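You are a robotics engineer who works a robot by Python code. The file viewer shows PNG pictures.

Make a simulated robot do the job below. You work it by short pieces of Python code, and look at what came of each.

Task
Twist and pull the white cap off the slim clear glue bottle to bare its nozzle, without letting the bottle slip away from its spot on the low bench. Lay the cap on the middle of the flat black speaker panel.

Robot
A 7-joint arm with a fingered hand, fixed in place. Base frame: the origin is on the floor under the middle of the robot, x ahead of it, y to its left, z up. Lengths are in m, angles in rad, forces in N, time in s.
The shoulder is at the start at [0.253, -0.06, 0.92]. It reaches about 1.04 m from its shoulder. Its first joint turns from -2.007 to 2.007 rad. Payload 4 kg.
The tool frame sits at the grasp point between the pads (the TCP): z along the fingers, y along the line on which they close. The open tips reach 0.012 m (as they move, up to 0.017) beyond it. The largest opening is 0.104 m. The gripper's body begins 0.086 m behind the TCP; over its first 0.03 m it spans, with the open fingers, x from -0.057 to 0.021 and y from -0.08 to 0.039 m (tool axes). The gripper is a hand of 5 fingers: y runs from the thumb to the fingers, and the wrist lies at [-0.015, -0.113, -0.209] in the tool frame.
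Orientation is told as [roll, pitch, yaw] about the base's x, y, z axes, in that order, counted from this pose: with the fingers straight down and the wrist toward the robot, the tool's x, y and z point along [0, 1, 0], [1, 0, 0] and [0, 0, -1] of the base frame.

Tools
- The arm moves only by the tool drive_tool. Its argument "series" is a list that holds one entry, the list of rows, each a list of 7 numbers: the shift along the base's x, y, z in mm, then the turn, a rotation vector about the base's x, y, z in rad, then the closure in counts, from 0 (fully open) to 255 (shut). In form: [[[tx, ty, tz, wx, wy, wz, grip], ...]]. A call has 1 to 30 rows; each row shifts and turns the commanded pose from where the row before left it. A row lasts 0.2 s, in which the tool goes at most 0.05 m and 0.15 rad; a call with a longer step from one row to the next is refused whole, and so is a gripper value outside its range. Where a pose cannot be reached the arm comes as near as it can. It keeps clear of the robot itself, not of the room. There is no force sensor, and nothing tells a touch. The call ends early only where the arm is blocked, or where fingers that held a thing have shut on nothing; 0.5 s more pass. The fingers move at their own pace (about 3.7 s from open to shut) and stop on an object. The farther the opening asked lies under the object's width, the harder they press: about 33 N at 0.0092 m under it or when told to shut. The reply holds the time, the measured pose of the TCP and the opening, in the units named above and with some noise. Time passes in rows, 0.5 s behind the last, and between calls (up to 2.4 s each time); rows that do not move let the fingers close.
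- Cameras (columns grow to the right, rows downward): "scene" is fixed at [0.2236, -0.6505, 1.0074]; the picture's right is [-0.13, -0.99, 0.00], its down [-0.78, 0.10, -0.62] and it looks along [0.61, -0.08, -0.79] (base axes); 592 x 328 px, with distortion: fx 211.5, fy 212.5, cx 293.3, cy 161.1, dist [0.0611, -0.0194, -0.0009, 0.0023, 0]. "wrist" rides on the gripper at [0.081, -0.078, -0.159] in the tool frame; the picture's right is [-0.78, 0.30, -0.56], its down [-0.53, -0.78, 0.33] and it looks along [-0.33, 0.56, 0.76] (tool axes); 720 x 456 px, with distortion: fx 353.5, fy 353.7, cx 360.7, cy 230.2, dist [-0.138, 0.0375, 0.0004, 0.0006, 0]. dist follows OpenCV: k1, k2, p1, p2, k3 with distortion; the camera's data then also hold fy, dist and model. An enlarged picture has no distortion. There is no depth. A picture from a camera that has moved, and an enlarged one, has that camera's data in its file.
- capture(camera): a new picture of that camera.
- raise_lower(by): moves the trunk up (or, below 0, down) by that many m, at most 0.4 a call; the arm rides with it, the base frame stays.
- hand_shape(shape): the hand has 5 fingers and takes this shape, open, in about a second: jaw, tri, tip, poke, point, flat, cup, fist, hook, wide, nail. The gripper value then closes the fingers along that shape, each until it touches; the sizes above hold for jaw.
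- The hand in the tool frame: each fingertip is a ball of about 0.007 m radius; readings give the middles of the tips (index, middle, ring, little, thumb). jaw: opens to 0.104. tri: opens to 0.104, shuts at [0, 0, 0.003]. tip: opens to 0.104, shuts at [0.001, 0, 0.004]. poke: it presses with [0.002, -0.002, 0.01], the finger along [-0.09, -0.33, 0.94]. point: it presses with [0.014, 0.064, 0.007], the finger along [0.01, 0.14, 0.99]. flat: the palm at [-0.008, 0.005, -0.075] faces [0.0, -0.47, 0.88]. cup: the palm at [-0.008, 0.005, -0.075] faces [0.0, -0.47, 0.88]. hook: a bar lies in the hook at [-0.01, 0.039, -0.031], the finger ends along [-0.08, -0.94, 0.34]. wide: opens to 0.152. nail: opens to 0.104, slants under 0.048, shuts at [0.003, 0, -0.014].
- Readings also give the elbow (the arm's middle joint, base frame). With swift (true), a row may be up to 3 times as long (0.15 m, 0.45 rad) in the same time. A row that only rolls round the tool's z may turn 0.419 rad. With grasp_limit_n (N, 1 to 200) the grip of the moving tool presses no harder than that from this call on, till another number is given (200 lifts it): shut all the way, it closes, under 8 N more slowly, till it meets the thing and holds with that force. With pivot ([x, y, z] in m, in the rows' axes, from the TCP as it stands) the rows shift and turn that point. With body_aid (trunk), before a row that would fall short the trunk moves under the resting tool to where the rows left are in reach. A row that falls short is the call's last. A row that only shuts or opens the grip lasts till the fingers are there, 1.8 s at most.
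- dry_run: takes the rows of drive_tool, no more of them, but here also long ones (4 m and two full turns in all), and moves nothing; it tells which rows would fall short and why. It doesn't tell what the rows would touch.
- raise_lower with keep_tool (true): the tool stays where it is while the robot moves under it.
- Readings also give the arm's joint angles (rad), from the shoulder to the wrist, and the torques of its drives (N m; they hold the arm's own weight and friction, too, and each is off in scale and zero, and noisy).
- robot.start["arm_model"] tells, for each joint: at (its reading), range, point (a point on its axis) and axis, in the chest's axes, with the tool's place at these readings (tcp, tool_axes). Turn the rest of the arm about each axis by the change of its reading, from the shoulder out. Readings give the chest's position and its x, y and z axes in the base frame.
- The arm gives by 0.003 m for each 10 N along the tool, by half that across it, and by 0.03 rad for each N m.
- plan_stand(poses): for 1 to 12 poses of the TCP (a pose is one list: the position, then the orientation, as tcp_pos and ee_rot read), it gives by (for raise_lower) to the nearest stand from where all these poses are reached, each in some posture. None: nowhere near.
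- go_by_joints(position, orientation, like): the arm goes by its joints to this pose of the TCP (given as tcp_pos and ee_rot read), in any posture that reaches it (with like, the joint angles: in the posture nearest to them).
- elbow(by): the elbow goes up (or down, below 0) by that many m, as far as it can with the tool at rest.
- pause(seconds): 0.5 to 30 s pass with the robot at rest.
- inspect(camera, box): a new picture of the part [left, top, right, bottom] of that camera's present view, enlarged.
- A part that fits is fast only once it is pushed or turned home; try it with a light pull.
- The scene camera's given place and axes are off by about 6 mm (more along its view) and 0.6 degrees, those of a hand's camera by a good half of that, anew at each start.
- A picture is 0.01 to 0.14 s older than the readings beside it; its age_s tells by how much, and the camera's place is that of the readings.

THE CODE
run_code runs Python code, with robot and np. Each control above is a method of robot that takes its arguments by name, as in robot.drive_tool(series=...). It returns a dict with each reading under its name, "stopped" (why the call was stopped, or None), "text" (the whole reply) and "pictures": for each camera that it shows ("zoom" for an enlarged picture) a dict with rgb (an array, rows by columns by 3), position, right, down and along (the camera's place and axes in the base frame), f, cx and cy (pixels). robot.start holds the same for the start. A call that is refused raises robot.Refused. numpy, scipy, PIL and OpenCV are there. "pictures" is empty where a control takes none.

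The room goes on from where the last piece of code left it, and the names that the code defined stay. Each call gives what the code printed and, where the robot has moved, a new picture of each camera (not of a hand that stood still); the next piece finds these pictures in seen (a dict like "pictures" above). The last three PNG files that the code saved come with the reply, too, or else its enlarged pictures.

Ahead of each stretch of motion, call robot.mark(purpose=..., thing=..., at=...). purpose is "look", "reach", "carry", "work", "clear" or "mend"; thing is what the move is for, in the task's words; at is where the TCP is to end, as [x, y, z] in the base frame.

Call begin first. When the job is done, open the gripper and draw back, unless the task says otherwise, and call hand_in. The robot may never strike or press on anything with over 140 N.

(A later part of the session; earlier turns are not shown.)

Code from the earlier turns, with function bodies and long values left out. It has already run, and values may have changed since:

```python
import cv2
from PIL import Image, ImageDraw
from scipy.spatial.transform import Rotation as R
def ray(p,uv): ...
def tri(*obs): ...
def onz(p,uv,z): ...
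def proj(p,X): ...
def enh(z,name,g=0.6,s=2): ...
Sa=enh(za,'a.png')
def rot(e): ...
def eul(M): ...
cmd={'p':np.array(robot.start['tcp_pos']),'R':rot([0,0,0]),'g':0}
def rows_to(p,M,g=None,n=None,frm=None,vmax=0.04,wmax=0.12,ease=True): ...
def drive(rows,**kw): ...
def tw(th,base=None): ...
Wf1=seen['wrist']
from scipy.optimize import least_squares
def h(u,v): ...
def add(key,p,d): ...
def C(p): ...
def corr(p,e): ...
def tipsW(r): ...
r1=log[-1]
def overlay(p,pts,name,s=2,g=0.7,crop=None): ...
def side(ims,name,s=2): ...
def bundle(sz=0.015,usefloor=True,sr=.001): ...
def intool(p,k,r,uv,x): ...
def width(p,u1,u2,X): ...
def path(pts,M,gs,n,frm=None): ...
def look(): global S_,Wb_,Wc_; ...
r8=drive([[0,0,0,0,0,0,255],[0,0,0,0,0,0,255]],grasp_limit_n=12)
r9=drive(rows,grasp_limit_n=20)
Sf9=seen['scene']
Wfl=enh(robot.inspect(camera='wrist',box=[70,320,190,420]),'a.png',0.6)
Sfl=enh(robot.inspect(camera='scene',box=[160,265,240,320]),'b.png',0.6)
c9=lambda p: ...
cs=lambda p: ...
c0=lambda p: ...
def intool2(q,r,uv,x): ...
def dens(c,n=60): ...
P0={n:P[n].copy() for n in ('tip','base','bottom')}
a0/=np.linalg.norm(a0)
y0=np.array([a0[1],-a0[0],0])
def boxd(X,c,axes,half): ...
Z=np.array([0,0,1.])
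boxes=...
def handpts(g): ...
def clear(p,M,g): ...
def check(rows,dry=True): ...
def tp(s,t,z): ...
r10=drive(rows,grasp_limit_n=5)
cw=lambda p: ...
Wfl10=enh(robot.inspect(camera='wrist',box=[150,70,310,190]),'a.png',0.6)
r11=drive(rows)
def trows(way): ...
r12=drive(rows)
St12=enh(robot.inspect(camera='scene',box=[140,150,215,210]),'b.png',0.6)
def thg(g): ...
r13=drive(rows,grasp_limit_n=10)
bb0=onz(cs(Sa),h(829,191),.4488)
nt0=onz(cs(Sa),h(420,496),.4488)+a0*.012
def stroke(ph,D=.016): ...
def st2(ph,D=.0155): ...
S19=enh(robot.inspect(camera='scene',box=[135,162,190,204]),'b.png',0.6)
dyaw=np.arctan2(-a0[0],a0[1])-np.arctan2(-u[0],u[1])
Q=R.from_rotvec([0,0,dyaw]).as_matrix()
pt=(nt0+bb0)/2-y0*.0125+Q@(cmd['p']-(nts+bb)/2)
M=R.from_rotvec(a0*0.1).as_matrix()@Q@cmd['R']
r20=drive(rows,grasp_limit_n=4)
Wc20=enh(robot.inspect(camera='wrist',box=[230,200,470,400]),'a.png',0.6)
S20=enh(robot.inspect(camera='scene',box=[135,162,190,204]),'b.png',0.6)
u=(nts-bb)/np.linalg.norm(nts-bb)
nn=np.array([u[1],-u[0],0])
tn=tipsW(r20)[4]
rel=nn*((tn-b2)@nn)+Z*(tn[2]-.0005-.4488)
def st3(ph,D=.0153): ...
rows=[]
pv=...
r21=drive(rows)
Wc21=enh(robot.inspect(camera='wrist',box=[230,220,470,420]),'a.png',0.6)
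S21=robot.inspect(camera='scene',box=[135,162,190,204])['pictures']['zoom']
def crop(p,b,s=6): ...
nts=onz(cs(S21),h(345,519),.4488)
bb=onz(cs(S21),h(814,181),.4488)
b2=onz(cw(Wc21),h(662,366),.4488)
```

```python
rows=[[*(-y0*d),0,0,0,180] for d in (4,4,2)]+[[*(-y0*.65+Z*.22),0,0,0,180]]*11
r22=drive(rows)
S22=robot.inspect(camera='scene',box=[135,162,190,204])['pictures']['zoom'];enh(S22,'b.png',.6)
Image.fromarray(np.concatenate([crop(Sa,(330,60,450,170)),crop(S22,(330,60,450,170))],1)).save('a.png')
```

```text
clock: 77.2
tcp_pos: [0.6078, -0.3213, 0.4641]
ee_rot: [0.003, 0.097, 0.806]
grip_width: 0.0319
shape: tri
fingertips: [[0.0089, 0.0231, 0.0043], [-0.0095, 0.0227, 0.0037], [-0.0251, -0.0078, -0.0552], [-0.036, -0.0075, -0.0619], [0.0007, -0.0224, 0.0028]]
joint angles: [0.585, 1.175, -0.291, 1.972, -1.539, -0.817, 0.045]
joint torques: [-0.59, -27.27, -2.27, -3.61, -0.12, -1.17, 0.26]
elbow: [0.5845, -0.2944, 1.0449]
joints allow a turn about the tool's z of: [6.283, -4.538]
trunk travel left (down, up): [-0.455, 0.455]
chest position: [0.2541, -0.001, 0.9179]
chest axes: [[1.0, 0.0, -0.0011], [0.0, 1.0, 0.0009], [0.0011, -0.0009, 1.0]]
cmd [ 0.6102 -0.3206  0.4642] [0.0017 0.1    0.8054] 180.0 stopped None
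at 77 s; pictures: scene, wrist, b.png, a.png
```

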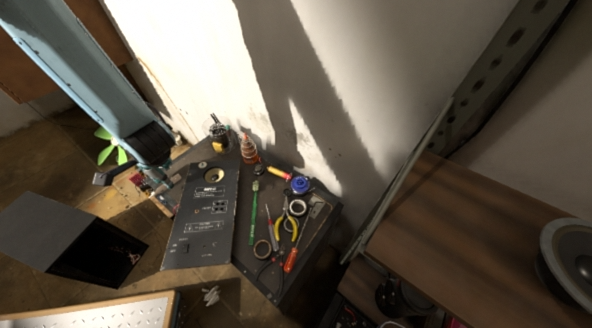

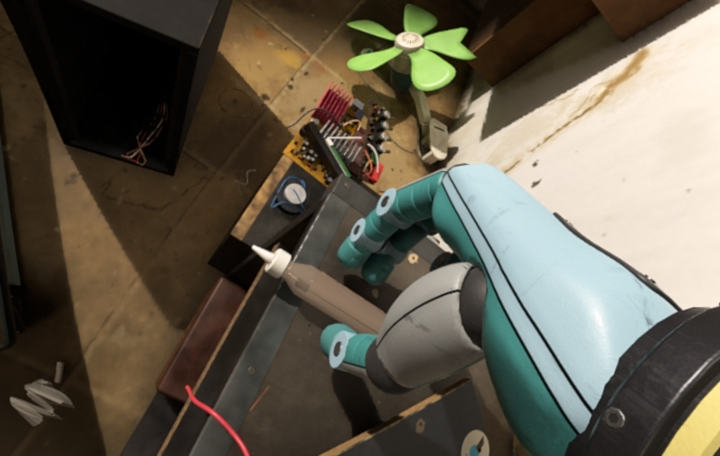

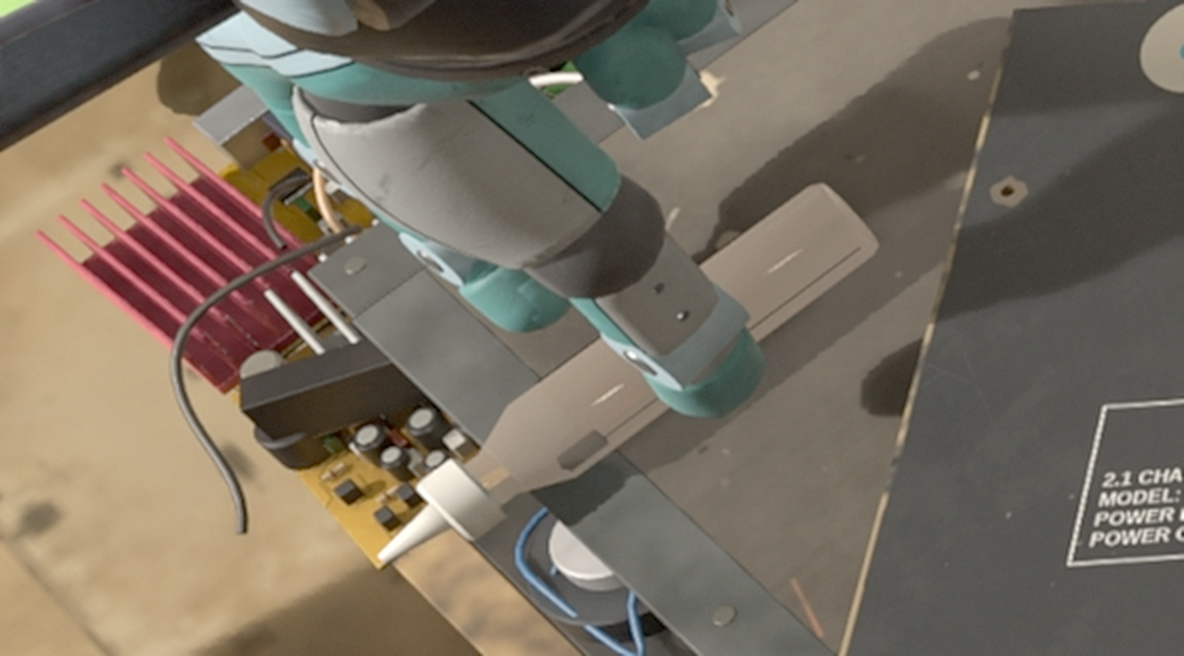

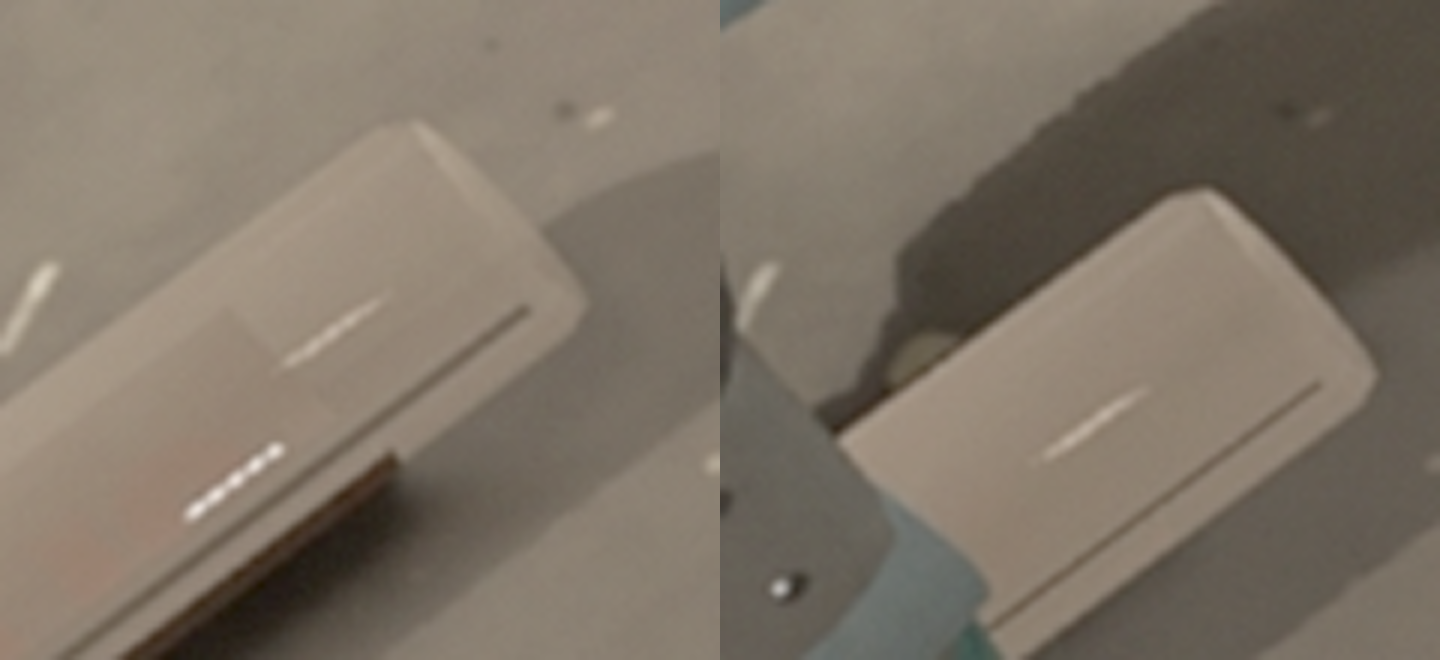

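```python
S22=robot.inspect(camera='scene',box=[135,162,190,204])['pictures']['zoom'];enh(S22,'c.png',.6)
nts=onz(cs(S22),h(381,559),.4488);bb=onz(cs(S22),h(850,215),.4488)
print('off',(nts-nt0)@a0,(nts-nt0)@y0,(bb-bb0)@a0,(bb-bb0)@y0)
Wf22=seen['wrist'];b2=onz(cw(Wf22),(338,298),.4488);o_=((nts-nt0)@y0+(bb-bb0)@y0)/2
tgt=b2-y0*o_;dy=(tgt-np.array(r22['tcp_pos']))@y0;print(dy,(P0['base']-np.array(r22['tcp_pos']))@y0,(b2-np.array(r22['tcp_pos']))@y0)
```

```text
off -0.0004162541766316755 -0.006532153744132722 0.0008897994255361248 -0.008284595860664302
0.009126325529814055 0.007236374763480334 0.00171795072741555
at 77 s; pictures: c.png
```

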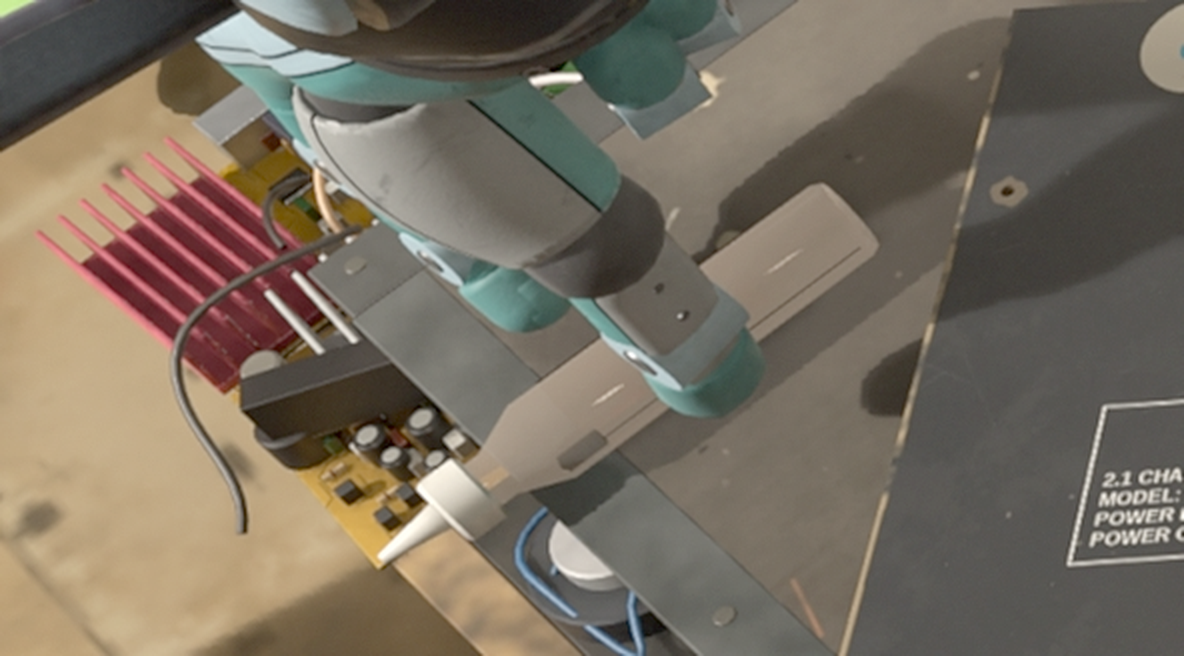

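```python
M=rot([0,0,0.79]);p=cmd['p'].copy();p[2]=.4525;p+=y0*.002
rows=rows_to(p,M,g=180,n=3)+[[*(y0*.75+Z*.5),0,0,0,round(180+28*(i+1)/8)] for i in range(8)]
r23=drive(rows,grasp_limit_n=2)
S23=robot.inspect(camera='scene',box=[135,162,190,204])['pictures']['zoom'];enh(S23,'b.png',.6)
Wc23=enh(robot.inspect(camera='wrist',box=[230,220,470,420]),'c.png',0.6)
Image.fromarray(np.concatenate([crop(Sa,(330,60,450,170)),crop(S23,(330,60,450,170))],1)).save('a.png')
```

```text
clock: 80.1
tcp_pos: [0.6147, -0.316, 0.4568]
ee_rot: [0.0, 0.001, 0.79]
grip_width: 0.0207
shape: tri
fingertips: [[0.0089, 0.018, 0.0036], [-0.0091, 0.0181, 0.0048], [-0.0255, -0.006, -0.056], [-0.036, -0.0075, -0.0619], [-0.0003, -0.0173, 0.0037]]
joint angles: [0.639, 1.21, -0.262, 1.948, -1.529, -0.888, 0.01]
joint torques: [-1.69, -26.7, -2.39, -3.58, -0.05, -1.14, 0.31]
elbow: [0.5772, -0.3129, 1.0306]
joints allow a turn about the tool's z of: [6.283, -4.363]
trunk travel left (down, up): [-0.455, 0.455]
chest position: [0.2541, -0.0011, 0.9178]
chest axes: [[1.0, 0.0, -0.0011], [0.0, 1.0, 0.0009], [0.0011, -0.0009, 1.0]]
cmd [ 0.6158 -0.3149  0.4565] [0.   0.   0.79] 208.0 stopped None
at 80 s; pictures: scene, wrist, b.png, c.png, a.png
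```

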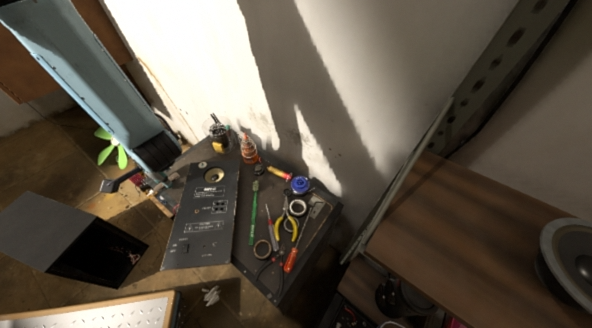

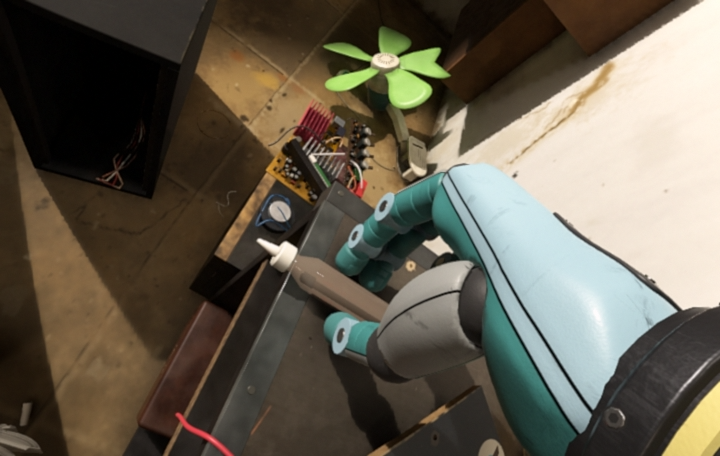

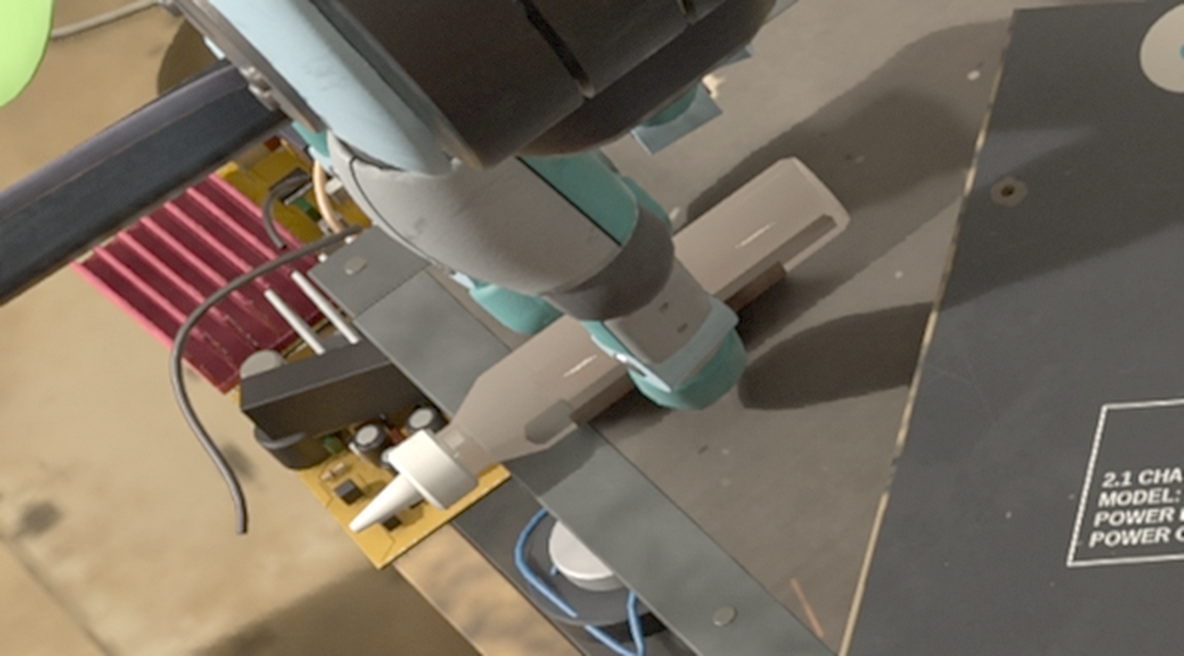

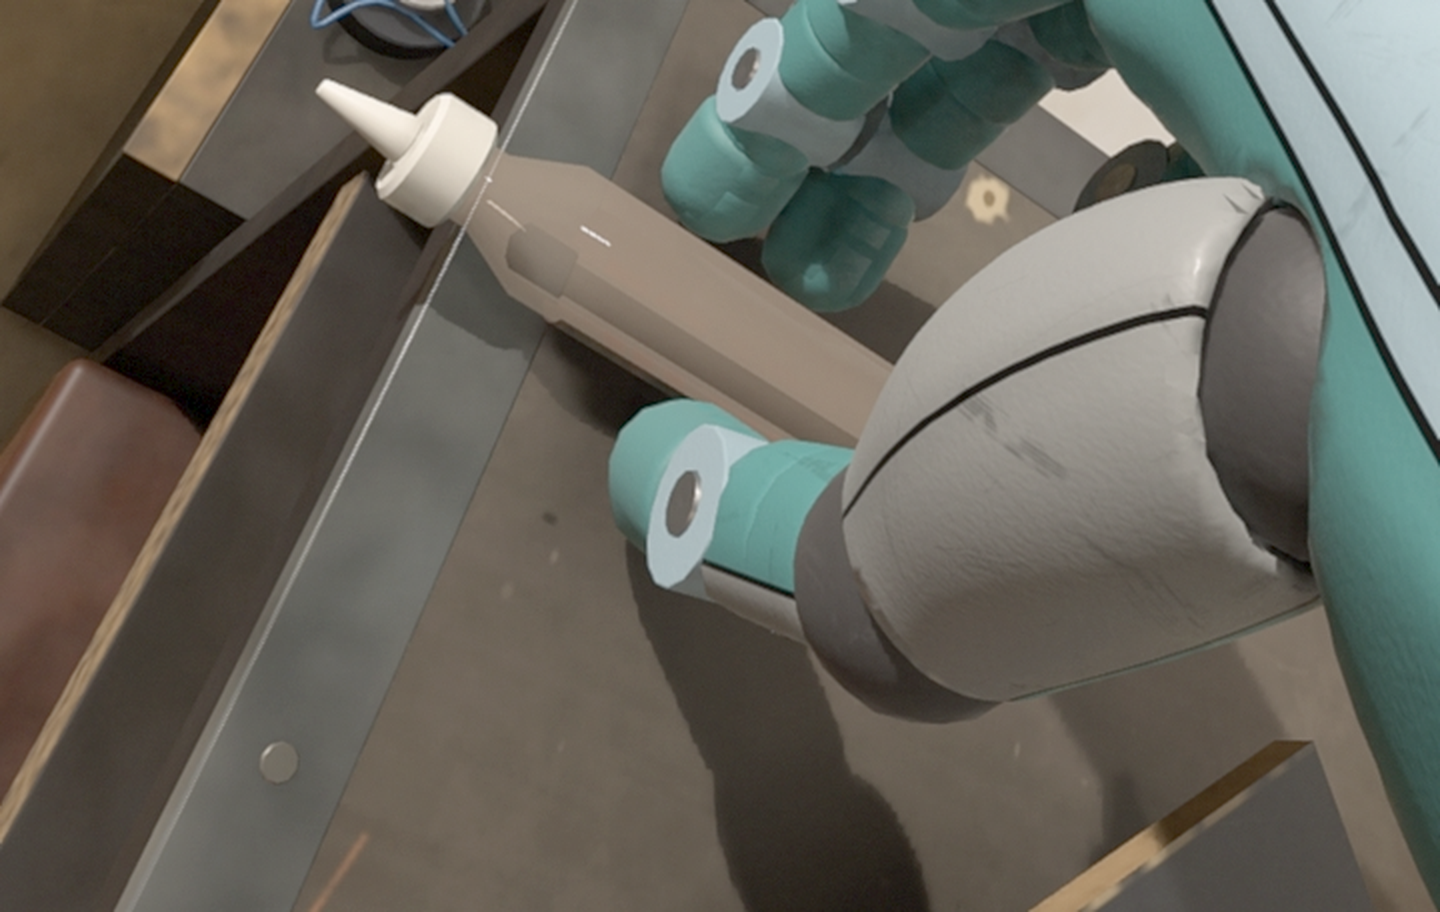

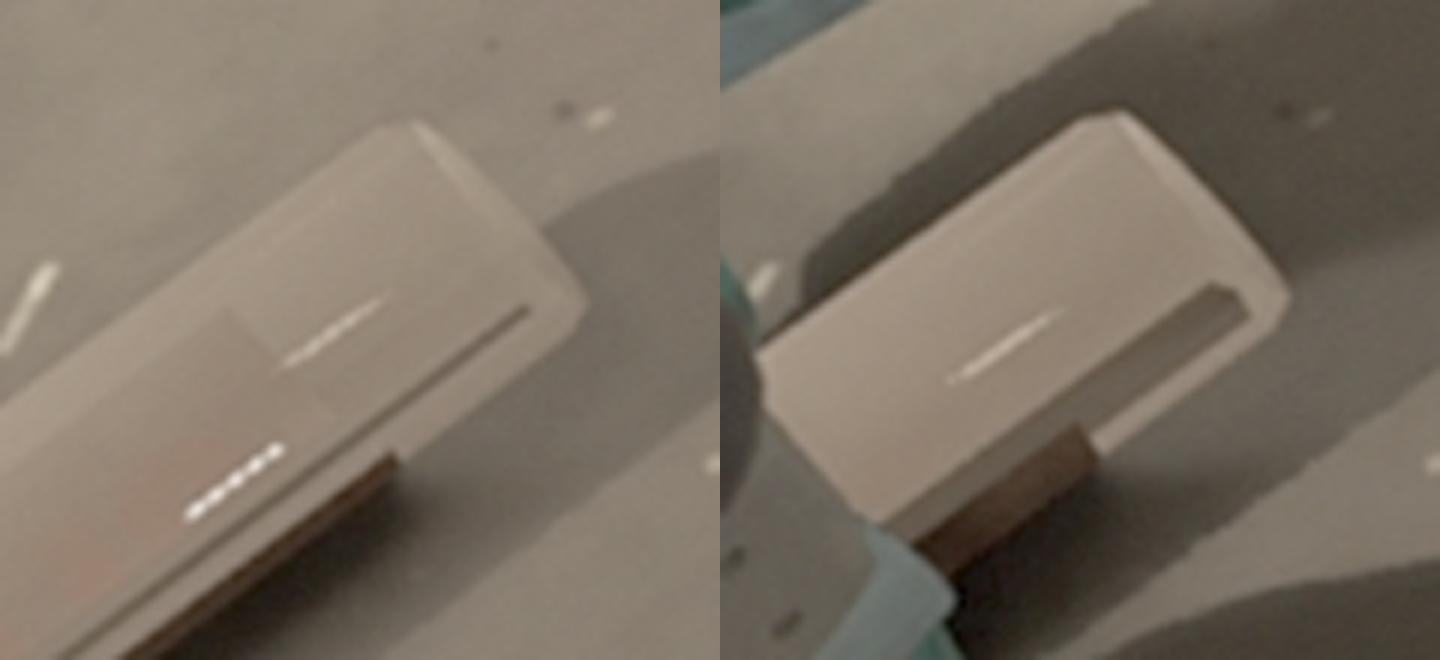

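```python
cb=tri((cw(Wfl10),h(788,612)),(c9(Wfl),h(881,310)),(cs(Sfl),h(616,299)));ct=tri((cw(Wfl10),h(677,646)),(c9(Wfl),h(877,447)),(cs(Sfl),h(691,314)));print(cb,ct)
capc=np.array([0.3892,-0.3224,0.012])
for yw in (-17.5,5,27,50,72,117,140,162.5,-62,-107):
    for rl in (0,0.35):
        try:
            r=robot.plan_stand(poses=[[*capc,rl,0,float(np.radians(yw))]]);print(yw,rl,r['text'][:200].replace('\n',' | '),clear(capc,rot([rl,0,np.radians(yw)]),200))
        except robot.Refused as e: print(yw,rl,'refused',e)
```

```text
(array([ 0.3924, -0.31  ,  0.0047]), [0.0013, 0.0009, 0.0005]) (array([ 0.3847, -0.334 ,  0.002 ]), [0.0016, 0.0006, 0.001])
-17.5 0 by: None {'bench': 65.5, 'panel': 216.0, 'base': -29.3, 'spk': 235.4}
-17.5 0.35 by: -0.2 {'bench': 59.3, 'panel': 230.8, 'base': 6.3, 'spk': 298.9}
5 0 by: -0.2 {'bench': 58.0, 'panel': 207.7, 'base': -12.0, 'spk': 279.4}
5 0.35 by: -0.2 {'bench': 47.6, 'panel': 221.1, 'base': 12.4, 'spk': 303.8}
27 0 by: -0.2 {'bench': 58.6, 'panel': 201.3, 'base': -12.0, 'spk': 292.2}
27 0.35 by: -0.2 {'bench': 20.7, 'panel': 212.5, 'base': 14.2, 'spk': 299.2}
50 0 by: -0.2 {'bench': 42.5, 'panel': 194.9, 'base': 7.0, 'spk': 290.2}
50 0.35 by: -0.3 {'bench': -28.0, 'panel': 210.8, 'base': 6.9, 'spk': 293.1}
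72 0 by: None {'bench': 2.6, 'panel': 193.0, 'base': -3.0, 'spk': 285.5}
72 0.35 by: -0.3 {'bench': -60.6, 'panel': 210.8, 'base': 3.7, 'spk': 283.7}
117 0 by: None {'bench': -45.0, 'panel': 193.0, 'base': -6.3, 'spk': 265.0}
117 0.35 by: None {'bench': -67.1, 'panel': 210.8, 'base': -3.3, 'spk': 254.2}
140 0 by: None {'bench': -44.3, 'panel': 193.0, 'base': -9.9, 'spk': 266.9}
140 0.35 by: None {'bench': -38.3, 'panel': 215.7, 'base': -9.7, 'spk': 224.3}
162.5 0 by: None {'bench': -26.5, 'panel': 195.8, 'base': -18.4, 'spk': 245.7}
162.5 0.35 by: None {'bench': 6.1, 'panel': 231.0, 'base': -20.8, 'spk': 175.0}
-62 0 by: None {'bench': 82.8, 'panel': 233.9, 'base': -53.0, 'spk': 186.7}
-62 0.35 by: None {'bench': 86.2, 'panel': 249.7, 'base': -56.3, 'spk': 238.2}
-107 0 by: None {'bench': 66.0, 'panel': 242.9, 'base': -44.5, 'spk': 164.8}
-107 0.35 by: None {'bench': 97.0, 'panel': 268.8, 'base': -70.9, 'spk': 175.3}
at 80 s; pictures: scene, wrist
```

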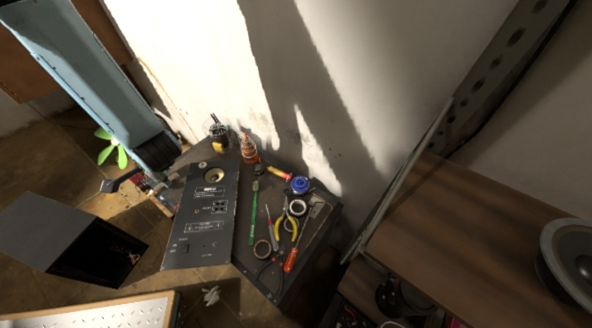

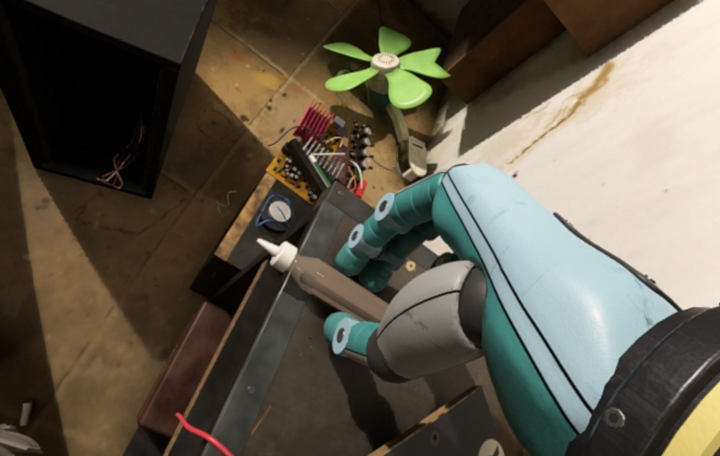

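```python
am=robot.start['arm_model'];AT=np.array(am['at']);PT=np.array(am['point']);AX=np.array(am['axis']);RNG=np.array(am['range'])
def fk(q,chest):
    Rm=np.eye(3);t=np.zeros(3);pts=[];ax=[]
    for i in range(7):
        pts.append(Rm@PT[i]+t);ax.append(Rm@AX[i])
        Q=R.from_rotvec(AX[i]/np.linalg.norm(AX[i])*(q[i]-AT[i])).as_matrix();t=t+Rm@(PT[i]-Q@PT[i]);Rm=Rm@Q
    return Rm@np.array(am['tcp'])+t+chest,Rm@np.array(am['tool_axes']).T,np.array(pts)+chest,np.array(ax)
p_,M_,J_,_=fk(r23['joint angles'],np.array(r23['chest position']));print(p_,eul(M_),J_[3])
def ik(p,M,q,chest,elbow_x=None):
    q0=np.array(q,float)
    def f(q):
        a_,B,J,_=fk(q,chest);r=[(a_-p)*100,R.from_matrix(B@M.T).as_rotvec()*20,(q-q0)*.02]
        if elbow_x is not None: r.append([(J[3][0]-elbow_x)*20])
        return np.concatenate(r)
    return least_squares(f,np.clip(q0,RNG[:,0]+1e-3,RNG[:,1]-1e-3),bounds=(RNG[:,0],RNG[:,1])).x
def armclear(q,chest):
    _,_,J,_=fk(q,chest);t=np.linspace(0,1,30)[:,None]
    X=np.r_[J[1]*(1-t)+J[3]*t,J[3]*(1-t)+J[5]*t]
    return {k:round(float((boxd(X,*b)-.062).min()*1000)) for k,b in boxes.items()}
Cc=rot(r1['ee_rot']).T@C(Wf1);cc_=np.array([0.079,-0.076,-0.157])
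cube=np.array([cc_+Cc@np.array([i*.016,j*.016,k]) for i in (-1,0,1) for j in (-1,0,1) for k in (.002,-.015,-.032)])
def camclear(p,M): return round(float((boxd(p+cube@M.T,np.array([0,0,.084]),np.eye(3),np.array([.372,.272,.075]))-.01).min()*1000),1)
overlay(cs(St12),[(x,.001) for x in np.array(r12['tcp_pos'])+cube@rot(r12['ee_rot']).T],'a.png')
for rl in (.3,.35,.4):
    out=[]
    for yw in (-17,-8,0,8):
        M=rot([rl,0.03,np.radians(yw)]);p=np.array([.389,-.322,.007])-M@np.array([.003,0,-.014]);out.append((yw,camclear(p,M)))
    print(rl,out)
M=rot([.37,0.03,0]);p=np.array([.389,-.322,.007])-M@np.array([.003,0,-.014])
for dz in (-.05,-.1,-.15,-.2):
    ch=np.array([.254,-.001,.918+dz])
    for ex in (.15,.22,.3):
        q=ik(p,M,[1.5,1.8,0,1.2,-1.5,-.9,0],ch,ex);print(dz,ex,q,fk(q,ch)[2][3],armclear(q,ch))
```

```text
[ 0.6134 -0.3163  0.4579] [-0.0007  0.0029  0.7877] [ 0.5767 -0.313   1.0324]
0.3 [(-17, -14.3), (-8, -9.9), (0, -3.9), (8, 2.9)]
0.35 [(-17, -12.6), (-8, -4.2), (0, 3.9), (8, 10.2)]
0.4 [(-17, -8.0), (-8, 2.5), (0, 10.8), (8, 18.0)]
-0.05 0.15 [ 1.8288  2.328   0.3901  0.8366 -2.8623 -0.5262  0.9717] [ 0.1963 -0.3377  0.5507] {'bench': 80, 'panel': 81, 'base': 55, 'spk': 379}
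-0.05 0.22 [ 1.7289  2.3153  0.291   0.8072 -2.6228 -0.575   0.88  ] [ 0.22   -0.3445  0.5534] {'bench': 76, 'panel': 64, 'base': 58, 'spk': 378}
-0.05 0.3 [ 1.3945  2.294  -0.1222  0.8072 -1.7931 -0.8011  0.6184] [ 0.3    -0.3483  0.5585] {'bench': 76, 'panel': 4, 'base': 58, 'spk': 363}
-0.1 0.15 [ 1.8854  2.1803  0.3757  1.1118 -2.8623 -0.4064  0.9686] [ 0.1666 -0.3752  0.5457] {'bench': 77, 'panel': 99, 'base': 57, 'spk': 392}
-0.1 0.22 [ 1.6938  2.1356  0.1954  1.1058 -2.2894 -0.5083  0.6371] [ 0.22   -0.3959  0.5589] {'bench': 76, 'panel': 61, 'base': 58, 'spk': 393}
-0.1 0.3 [ 1.4266  2.1207 -0.0654  1.1059 -1.7489 -0.7384  0.4484] [ 0.3    -0.3978  0.5633] {'bench': 72, 'panel': 2, 'base': 58, 'spk': 385}
-0.15 0.15 [ 1.9022  2.0487  0.3592  1.3281 -2.7821 -0.3222  0.9176] [ 0.15   -0.4046  0.5407] {'bench': 76, 'panel': 109, 'base': 58, 'spk': 393}
-0.15 0.22 [ 1.6794  1.9948  0.1642  1.3281 -2.0857 -0.4769  0.4611] [ 0.22   -0.429   0.5586] {'bench': 76, 'panel': 60, 'base': 58, 'spk': 393}
-0.15 0.3 [ 1.441   1.9818 -0.0464  1.3282 -1.6854 -0.7094  0.3261] [ 0.3    -0.4301  0.563 ] {'bench': 56, 'panel': 1, 'base': 58, 'spk': 393}
-0.2 0.15 [ 1.8748  1.9156  0.3207  1.5128 -2.4936 -0.2816  0.6939] [ 0.15   -0.4325  0.5399] {'bench': 76, 'panel': 109, 'base': 58, 'spk': 377}
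-0.2 0.22 [ 1.6715  1.869   0.1506  1.5128 -1.9363 -0.4616  0.3262] [ 0.22   -0.4525  0.5566] {'bench': 76, 'panel': 60, 'base': 58, 'spk': 375}
-0.2 0.3 [ 1.4494  1.8569 -0.0373  1.5128 -1.6302 -0.6943  0.2346] [ 0.3    -0.4529  0.561 ] {'bench': 45, 'panel': 0, 'base': 58, 'spk': 370}
at 80 s; pictures: a.png
```

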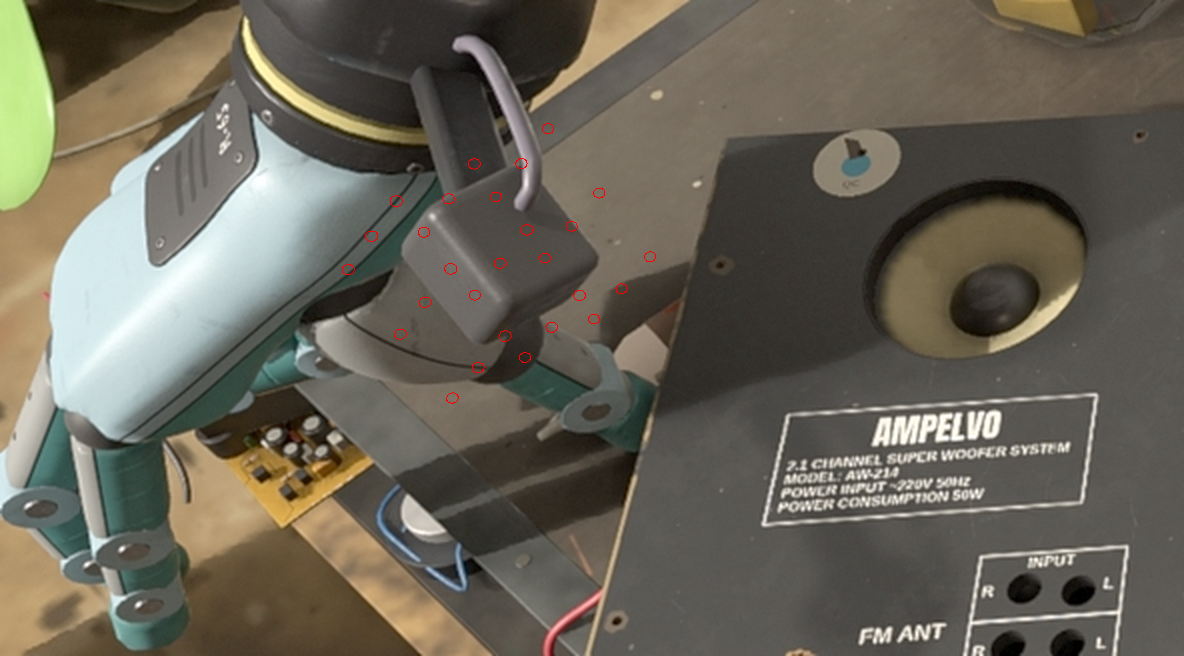

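```python
pe=np.array([0.545,-0.25,0.525])
robot.mark(purpose='clear',thing='glue bottle',at=pe.tolist())
rows=[[0,0,0,0,0,0,200],[0,0,2,0,0,0,192],[0,0,6,0,0,0,184],[0,0,12,0,0,0,176]]
f=dict(p=cmd['p']+Z*.02,R=cmd['R'],g=176)
rows+=path([f['p']+[-.012,.012,.028],pe],rot([0.08,0,0.65]),[160,130],6,frm=f)
r24=drive(rows,grasp_limit_n=5)
S24=robot.inspect(camera='scene',box=[135,162,190,204])['pictures']['zoom'];enh(S24,'b.png',.6)
Image.fromarray(np.concatenate([crop(Sa,(330,60,450,170)),crop(S24,(330,60,450,170))],1)).save('a.png')
eF=[0.37,0.03,-0.05];MF=rot(eF);ps=np.array([0.385,-0.21,0.37]);ch=np.array(r24['chest position'])
for ex in (.18,.21,.24):
    q=ik(ps,MF,[1.6,1.3,.15,2.1,-1.7,-.6,0],ch,ex);print(ex,q,fk(q,ch)[2][3],armclear(q,ch))
qs=ik(ps,MF,[1.6,1.3,.15,2.1,-1.7,-.6,0],ch,.21)
for t in np.linspace(0,1,8):
    q=np.array(r24['joint angles'])*(1-t)+qs*t;p_,M_,J_,_=fk(q,ch);print(p_,clear(p_,M_,0),armclear(q,ch)['panel'])
```

```text
clock: 82.7
tcp_pos: [0.5429, -0.2528, 0.5253]
ee_rot: [0.081, 0.0, 0.647]
grip_width: 0.0498
shape: tri
fingertips: [[0.009, 0.0336, 0.0043], [-0.0081, 0.032, 0.0043], [-0.0252, -0.0069, -0.0549], [-0.0365, -0.0079, -0.0612], [0.0, -0.0328, 0.0037]]
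joint angles: [0.649, 1.035, -0.278, 2.299, -1.41, -0.904, -0.086]
joint torques: [-1.33, -22.79, -2.86, -1.82, -0.26, -1.14, 0.48]
elbow: [0.5514, -0.2998, 1.0983]
joints allow a turn about the tool's z of: [1.047, -4.538]
trunk travel left (down, up): [-0.455, 0.455]
chest position: [0.254, -0.001, 0.9179]
chest axes: [[1.0, 0.0, -0.001], [0.0, 1.0, 0.0008], [0.001, -0.0008, 1.0]]
cmd [ 0.545 -0.25   0.525] [0.08 0.   0.65] 130.0 stopped None
0.18 [ 1.7615  1.5691  0.1756  2.2302 -1.0492 -0.468  -0.631 ] [ 0.18   -0.4778  0.8803] {'bench': 194, 'panel': 85, 'base': 331, 'spk': 364}
0.21 [ 1.6854  1.5574  0.1271  2.2302 -1.0915 -0.5427 -0.5467] [ 0.21   -0.4824  0.8849] {'bench': 194, 'panel': 85, 'base': 331, 'spk': 364}
0.24 [ 1.61    1.5497  0.0785  2.2303 -1.118  -0.6176 -0.478 ] [ 0.24   -0.4846  0.888 ] {'bench': 194, 'panel': 85, 'base': 331, 'spk': 364}
[ 0.5431 -0.2519  0.5282] {'bench': 88.4, 'panel': 95.9, 'base': 363.7, 'spk': 243.5} 201
[ 0.508  -0.2659  0.4966] {'bench': 67.8, 'panel': 74.4, 'base': 324.5, 'spk': 235.2} 170
[ 0.4737 -0.2712  0.4673] {'bench': 62.5, 'panel': 59.8, 'base': 290.4, 'spk': 231.3} 140
[ 0.4426 -0.2683  0.4409] {'bench': 61.2, 'panel': 50.2, 'base': 262.5, 'spk': 229.1} 114
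[ 0.4169 -0.2586  0.4176] {'bench': 74.4, 'panel': 48.3, 'base': 239.5, 'spk': 224.6} 93
[ 0.3981 -0.2441  0.3978] {'bench': 96.5, 'panel': 45.3, 'base': 219.7, 'spk': 217.1} 82
[ 0.3873 -0.227   0.3819] {'bench': 116.7, 'panel': 47.5, 'base': 203.3, 'spk': 206.8} 81
[ 0.385 -0.21   0.37 ] {'bench': 131.9, 'panel': 57.3, 'base': 190.5, 'spk': 195.2} 85
at 83 s; pictures: scene, wrist, b.png, a.png
```

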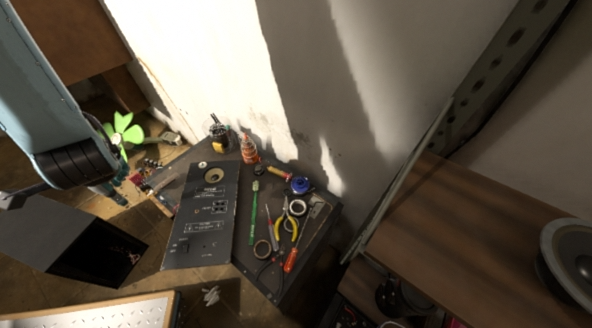

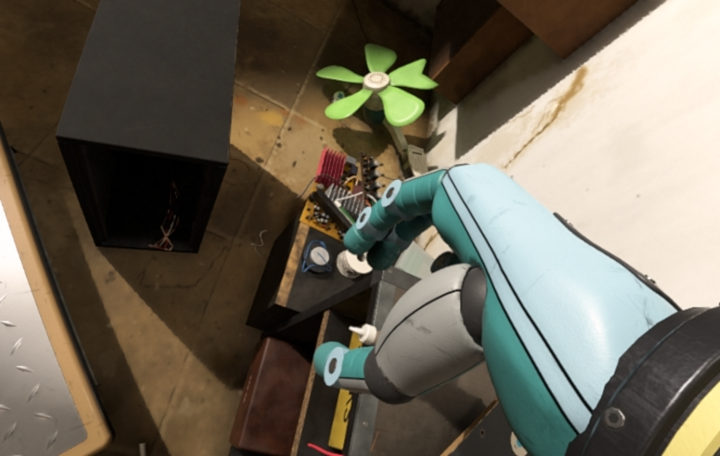

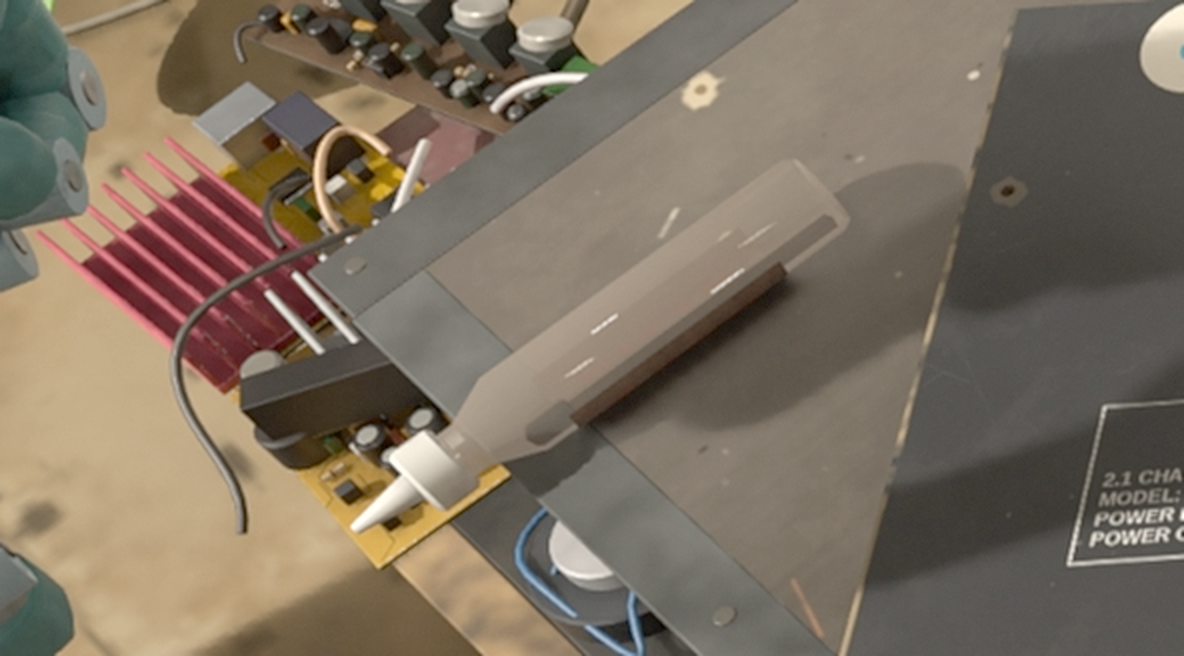

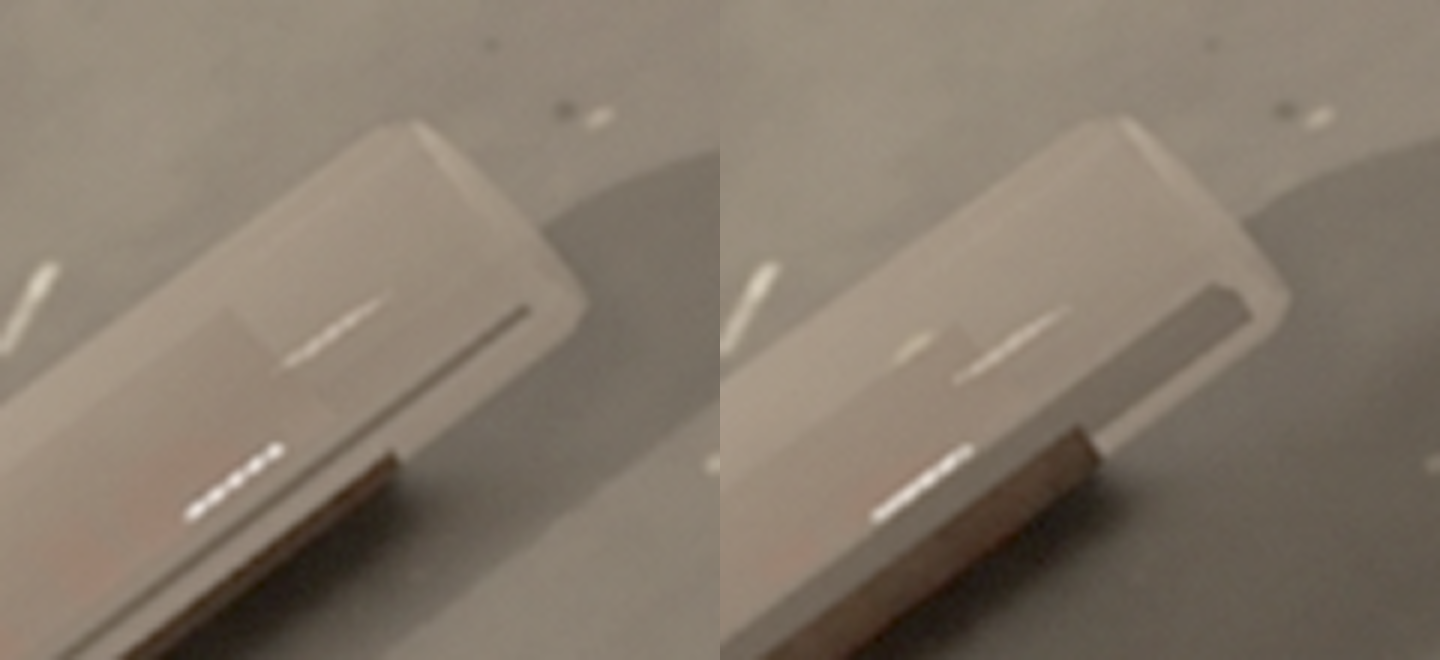

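```python
robot.mark(purpose='mend',thing='white cap on the floor',at=[0.389,-0.322,0.0])
r=robot.hand_shape(shape='nail');print(r['text'])
r25=robot.go_by_joints(position=ps.tolist(),orientation=eF,like=[float(v) for v in qs]);print(r25['text'])
cmd.update(p=ps.copy(),R=MF.copy(),g=0)
print(armclear(r25['joint angles'],np.array(r25['chest position'])))
```

```text
clock: 83.6
tcp_pos: [0.5434, -0.2523, 0.5251]
ee_rot: [0.08, 0.001, 0.648]
grip_width: 0.0934
shape: nail
fingertips: [[0.0005, 0.0548, 0.0031], [-0.009, -0.0036, -0.0432], [-0.0252, -0.0069, -0.0549], [-0.0365, -0.0079, -0.0612], [0.0005, -0.0592, 0.0015]]
joint angles: [0.649, 1.035, -0.278, 2.299, -1.412, -0.904, -0.084]
joint torques: [-1.28, -22.91, -2.18, -1.74, -0.12, -0.99, 0.44]
elbow: [0.5538, -0.3001, 1.101]
trunk travel left (down, up): [-0.455, 0.455]
chest position: [0.254, -0.001, 0.9179]
chest axes: [[1.0, 0.0, -0.001], [0.0, 1.0, 0.0008], [0.001, -0.0008, 1.0]]
clock: 86.9
tcp_pos: [0.3842, -0.2102, 0.3701]
ee_rot: [0.371, 0.03, -0.052]
grip_width: 0.0945
shape: nail
fingertips: [[0.0013, 0.0567, 0.0036], [-0.0097, -0.0039, -0.0477], [-0.0252, -0.0069, -0.0549], [-0.0365, -0.0079, -0.0612], [0.0005, -0.0592, 0.0015]]
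joint angles: [1.662, 1.555, 0.112, 2.232, -1.098, -0.569, -0.525]
joint torques: [-1.67, -21.21, 2.38, 2.56, -0.5, -0.46, 0.42]
elbow: [0.2204, -0.4825, 0.8876]
trunk travel left (down, up): [-0.455, 0.455]
chest position: [0.2536, -0.0011, 0.919]
chest axes: [[1.0, 0.0, -0.0007], [0.0, 1.0, 0.0011], [0.0007, -0.0011, 1.0]]
{'bench': 195, 'panel': 87, 'base': 332, 'spk': 365}
at 87 s; pictures: scene, wrist
```

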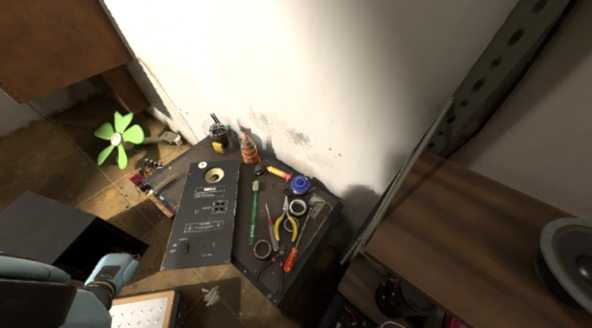

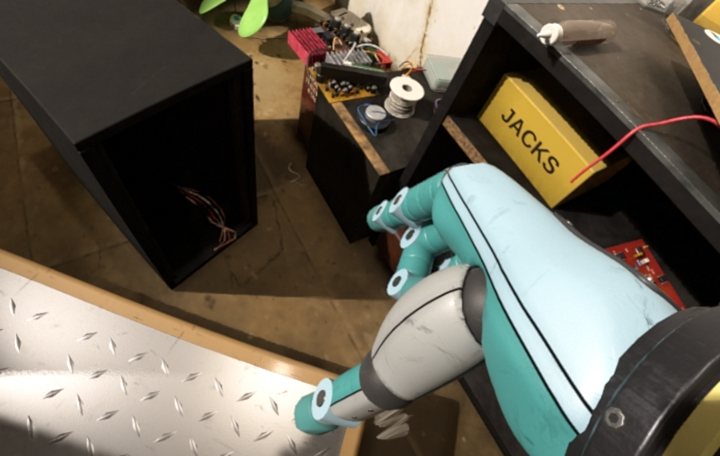

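```python
r26=robot.raise_lower(by=-0.13);print(r26['text'])
cmd['p']=cmd['p']-Z*.13
p1=np.array([0.383,-0.338,0.14])
rows=path([np.array([0.378,-0.30,0.222]),np.array([0.378,-0.338,0.19]),p1],MF,[90,140,175],14)
check(rows)
```

```text
clock: 91.3
tcp_pos: [0.3841, -0.2108, 0.241]
ee_rot: [0.371, 0.03, -0.052]
grip_width: 0.096
shape: nail
fingertips: [[-0.0004, 0.0567, 0.0036], [-0.0097, -0.0039, -0.0477], [-0.0252, -0.0069, -0.0549], [-0.0365, -0.0079, -0.0612], [0.0005, -0.0592, 0.0015]]
joint angles: [1.44, 1.55, -0.098, 2.236, -1.192, -0.841, -0.337]
joint torques: [-2.16, -21.14, -0.9, 2.59, -0.53, -0.78, 0.34]
elbow: [0.331, -0.4824, 0.7573]
trunk travel left (down, up): [-0.325, 0.585]
chest position: [0.2771, -0.0006, 0.7878]
chest axes: [[1.0, 0.0, -0.0008], [0.0, 1.0, 0.0011], [0.0008, -0.0011, 1.0]]
[ 0.384  -0.2191  0.2398] 8 {'bench': 126.2, 'panel': 62.4, 'base': 60.3, 'spk': 199.9}
[ 0.3827 -0.2307  0.239 ] 19 {'bench': 119.0, 'panel': 56.8, 'base': 59.4, 'spk': 211.7}
[ 0.3814 -0.244   0.2373] 31 {'bench': 110.5, 'panel': 51.8, 'base': 57.6, 'spk': 225.3}
[ 0.38   -0.2585  0.2346] 45 {'bench': 101.2, 'panel': 48.5, 'base': 54.7, 'spk': 240.0}
[ 0.3789 -0.2735  0.2308] 61 {'bench': 91.4, 'panel': 47.5, 'base': 50.8, 'spk': 255.3}
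[ 0.3782 -0.2886  0.2261] 77 {'bench': 81.3, 'panel': 49.0, 'base': 46.0, 'spk': 270.4}
[ 0.378  -0.3035  0.2206] 94 {'bench': 70.9, 'panel': 52.0, 'base': 41.5, 'spk': 285.2}
[ 0.378  -0.3206  0.2115] 111 {'bench': 58.9, 'panel': 57.4, 'base': 39.8, 'spk': 301.9}
[ 0.378  -0.3343  0.1994] 128 {'bench': 49.2, 'panel': 65.0, 'base': 41.1, 'spk': 315.5}
[ 0.378 -0.338  0.187] 143 {'bench': 46.6, 'panel': 73.2, 'base': 39.0, 'spk': 320.0}
[ 0.3789 -0.338   0.1741] 153 {'bench': 46.0, 'panel': 81.9, 'base': 36.6, 'spk': 320.4}
[ 0.3803 -0.338   0.1612] 162 {'bench': 45.0, 'panel': 90.9, 'base': 36.7, 'spk': 320.5}
[ 0.3818 -0.338   0.1495] 169 {'bench': 43.9, 'panel': 99.5, 'base': 36.7, 'spk': 320.4}
[ 0.383 -0.338  0.14 ] 175 {'bench': 43.0, 'panel': 106.7, 'base': 36.8, 'spk': 320.3}
every row is in reach
fingertips at the last pose, as now bent (base frame): [[0.44, -0.34, 0.136], [0.379, -0.363, 0.181], [0.375, -0.381, 0.183], [0.373, -0.394, 0.184], [0.324, -0.335, 0.141]]
at 92 s; pictures: scene, wrist
```

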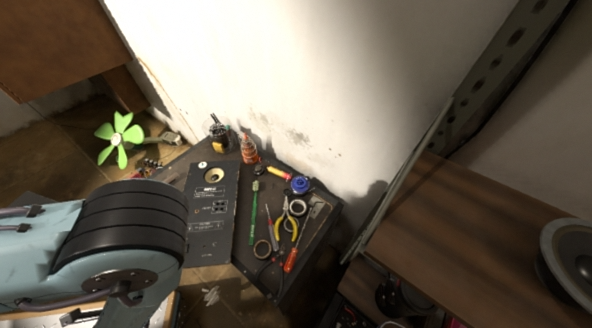

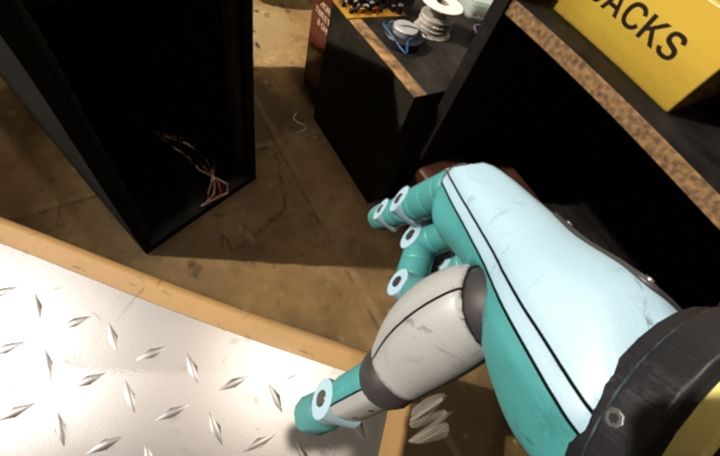

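```python
d=robot.dry_run(series=[[[float(v) for v in r] for r in rows]]);print({k:v for k,v in d.items() if k!='pictures'})
def jac(q,ch):
    p,M,J,A=fk(q,ch);return np.r_[np.cross(A,p-J).T,A.T]
def follow(q,ch,p1,M1,n=60):
    q=np.array(q,float);p0,M0,_,_=fk(q,ch);w=R.from_matrix(M1@M0.T).as_rotvec()
    for i in range(1,n+1):
        for _ in range(2):
            p,M,_,_=fk(q,ch);e=np.r_[p0+(p1-p0)*i/n-p,R.from_matrix(R.from_rotvec(w*i/n).as_matrix()@M0@M.T).as_rotvec()];q+=np.linalg.pinv(jac(q,ch))@e
    return q
for A_,B_ in [(robot.start,r1),(r8,r9),(r9,r10),(r11,r12),(r12,r13),(r23,r24)]:
    print(follow(A_['joint angles'],np.array(A_['chest position']),np.array(B_['tcp_pos']),rot(B_['ee_rot'])),B_['joint angles'])
def armov(p,r,name,crop,s=4):
    _,_,J,_=fk(r['joint angles'],np.array(r['chest position']))
    overlay(cs(p),[(J[3]*(1-t)+J[5]*t,.05) for t in (0,.15,.3,.5,.75,1)],name,s=s,crop=crop)
armov(seen['scene'],r26,'a.png',[0,140,300,328]);armov(Sf9,r9,'b.png',[0,0,250,230])
```

```text
{'stopped': None, 'text': 'every row is in reach\nfingertips at the last pose, as now bent (base frame): [[0.44, -0.34, 0.136], [0.379, -0.363, 0.181], [0.375, -0.381, 0.183], [0.373, -0.394, 0.184], [0.324, -0.335, 0.141]]', 'every row is in reach': '', 'fingertips at the last pose, as now bent (base frame)': [[0.44, -0.34, 0.136], [0.379, -0.363, 0.181], [0.375, -0.381, 0.183], [0.373, -0.394, 0.184], [0.324, -0.335, 0.141]]}
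[ 1.0377  1.1219  0.0449  2.1448 -1.6189 -0.8422 -0.1544] [1.031, 1.117, 0.038, 2.149, -1.616, -0.848, -0.159]
[ 0.7614  1.1441  0.0072  2.1278 -1.2563 -0.4125 -0.227 ] [0.749, 1.141, -0.007, 2.135, -1.248, -0.428, -0.23]
[ 0.3079  1.2555 -0.3756  2.1689 -1.1191 -0.4527 -1.2604] [0.304, 1.255, -0.379, 2.171, -1.119, -0.456, -1.258]
[ 0.4154  1.3088 -0.4447  1.7533 -2.2173 -1.0552 -0.2783] [0.429, 1.297, -0.422, 1.759, -2.236, -1.037, -0.267]
[ 0.6971  1.2144 -0.2481  1.9676 -1.3411 -0.8824 -0.0875] [0.693, 1.211, -0.251, 1.976, -1.333, -0.887, -0.096]
[ 0.6555  1.0419 -0.2733  2.2917 -1.4146 -0.9007 -0.0826] [0.649, 1.035, -0.278, 2.299, -1.41, -0.904, -0.086]
at 94 s; pictures: scene, wrist, a.png, b.png
```

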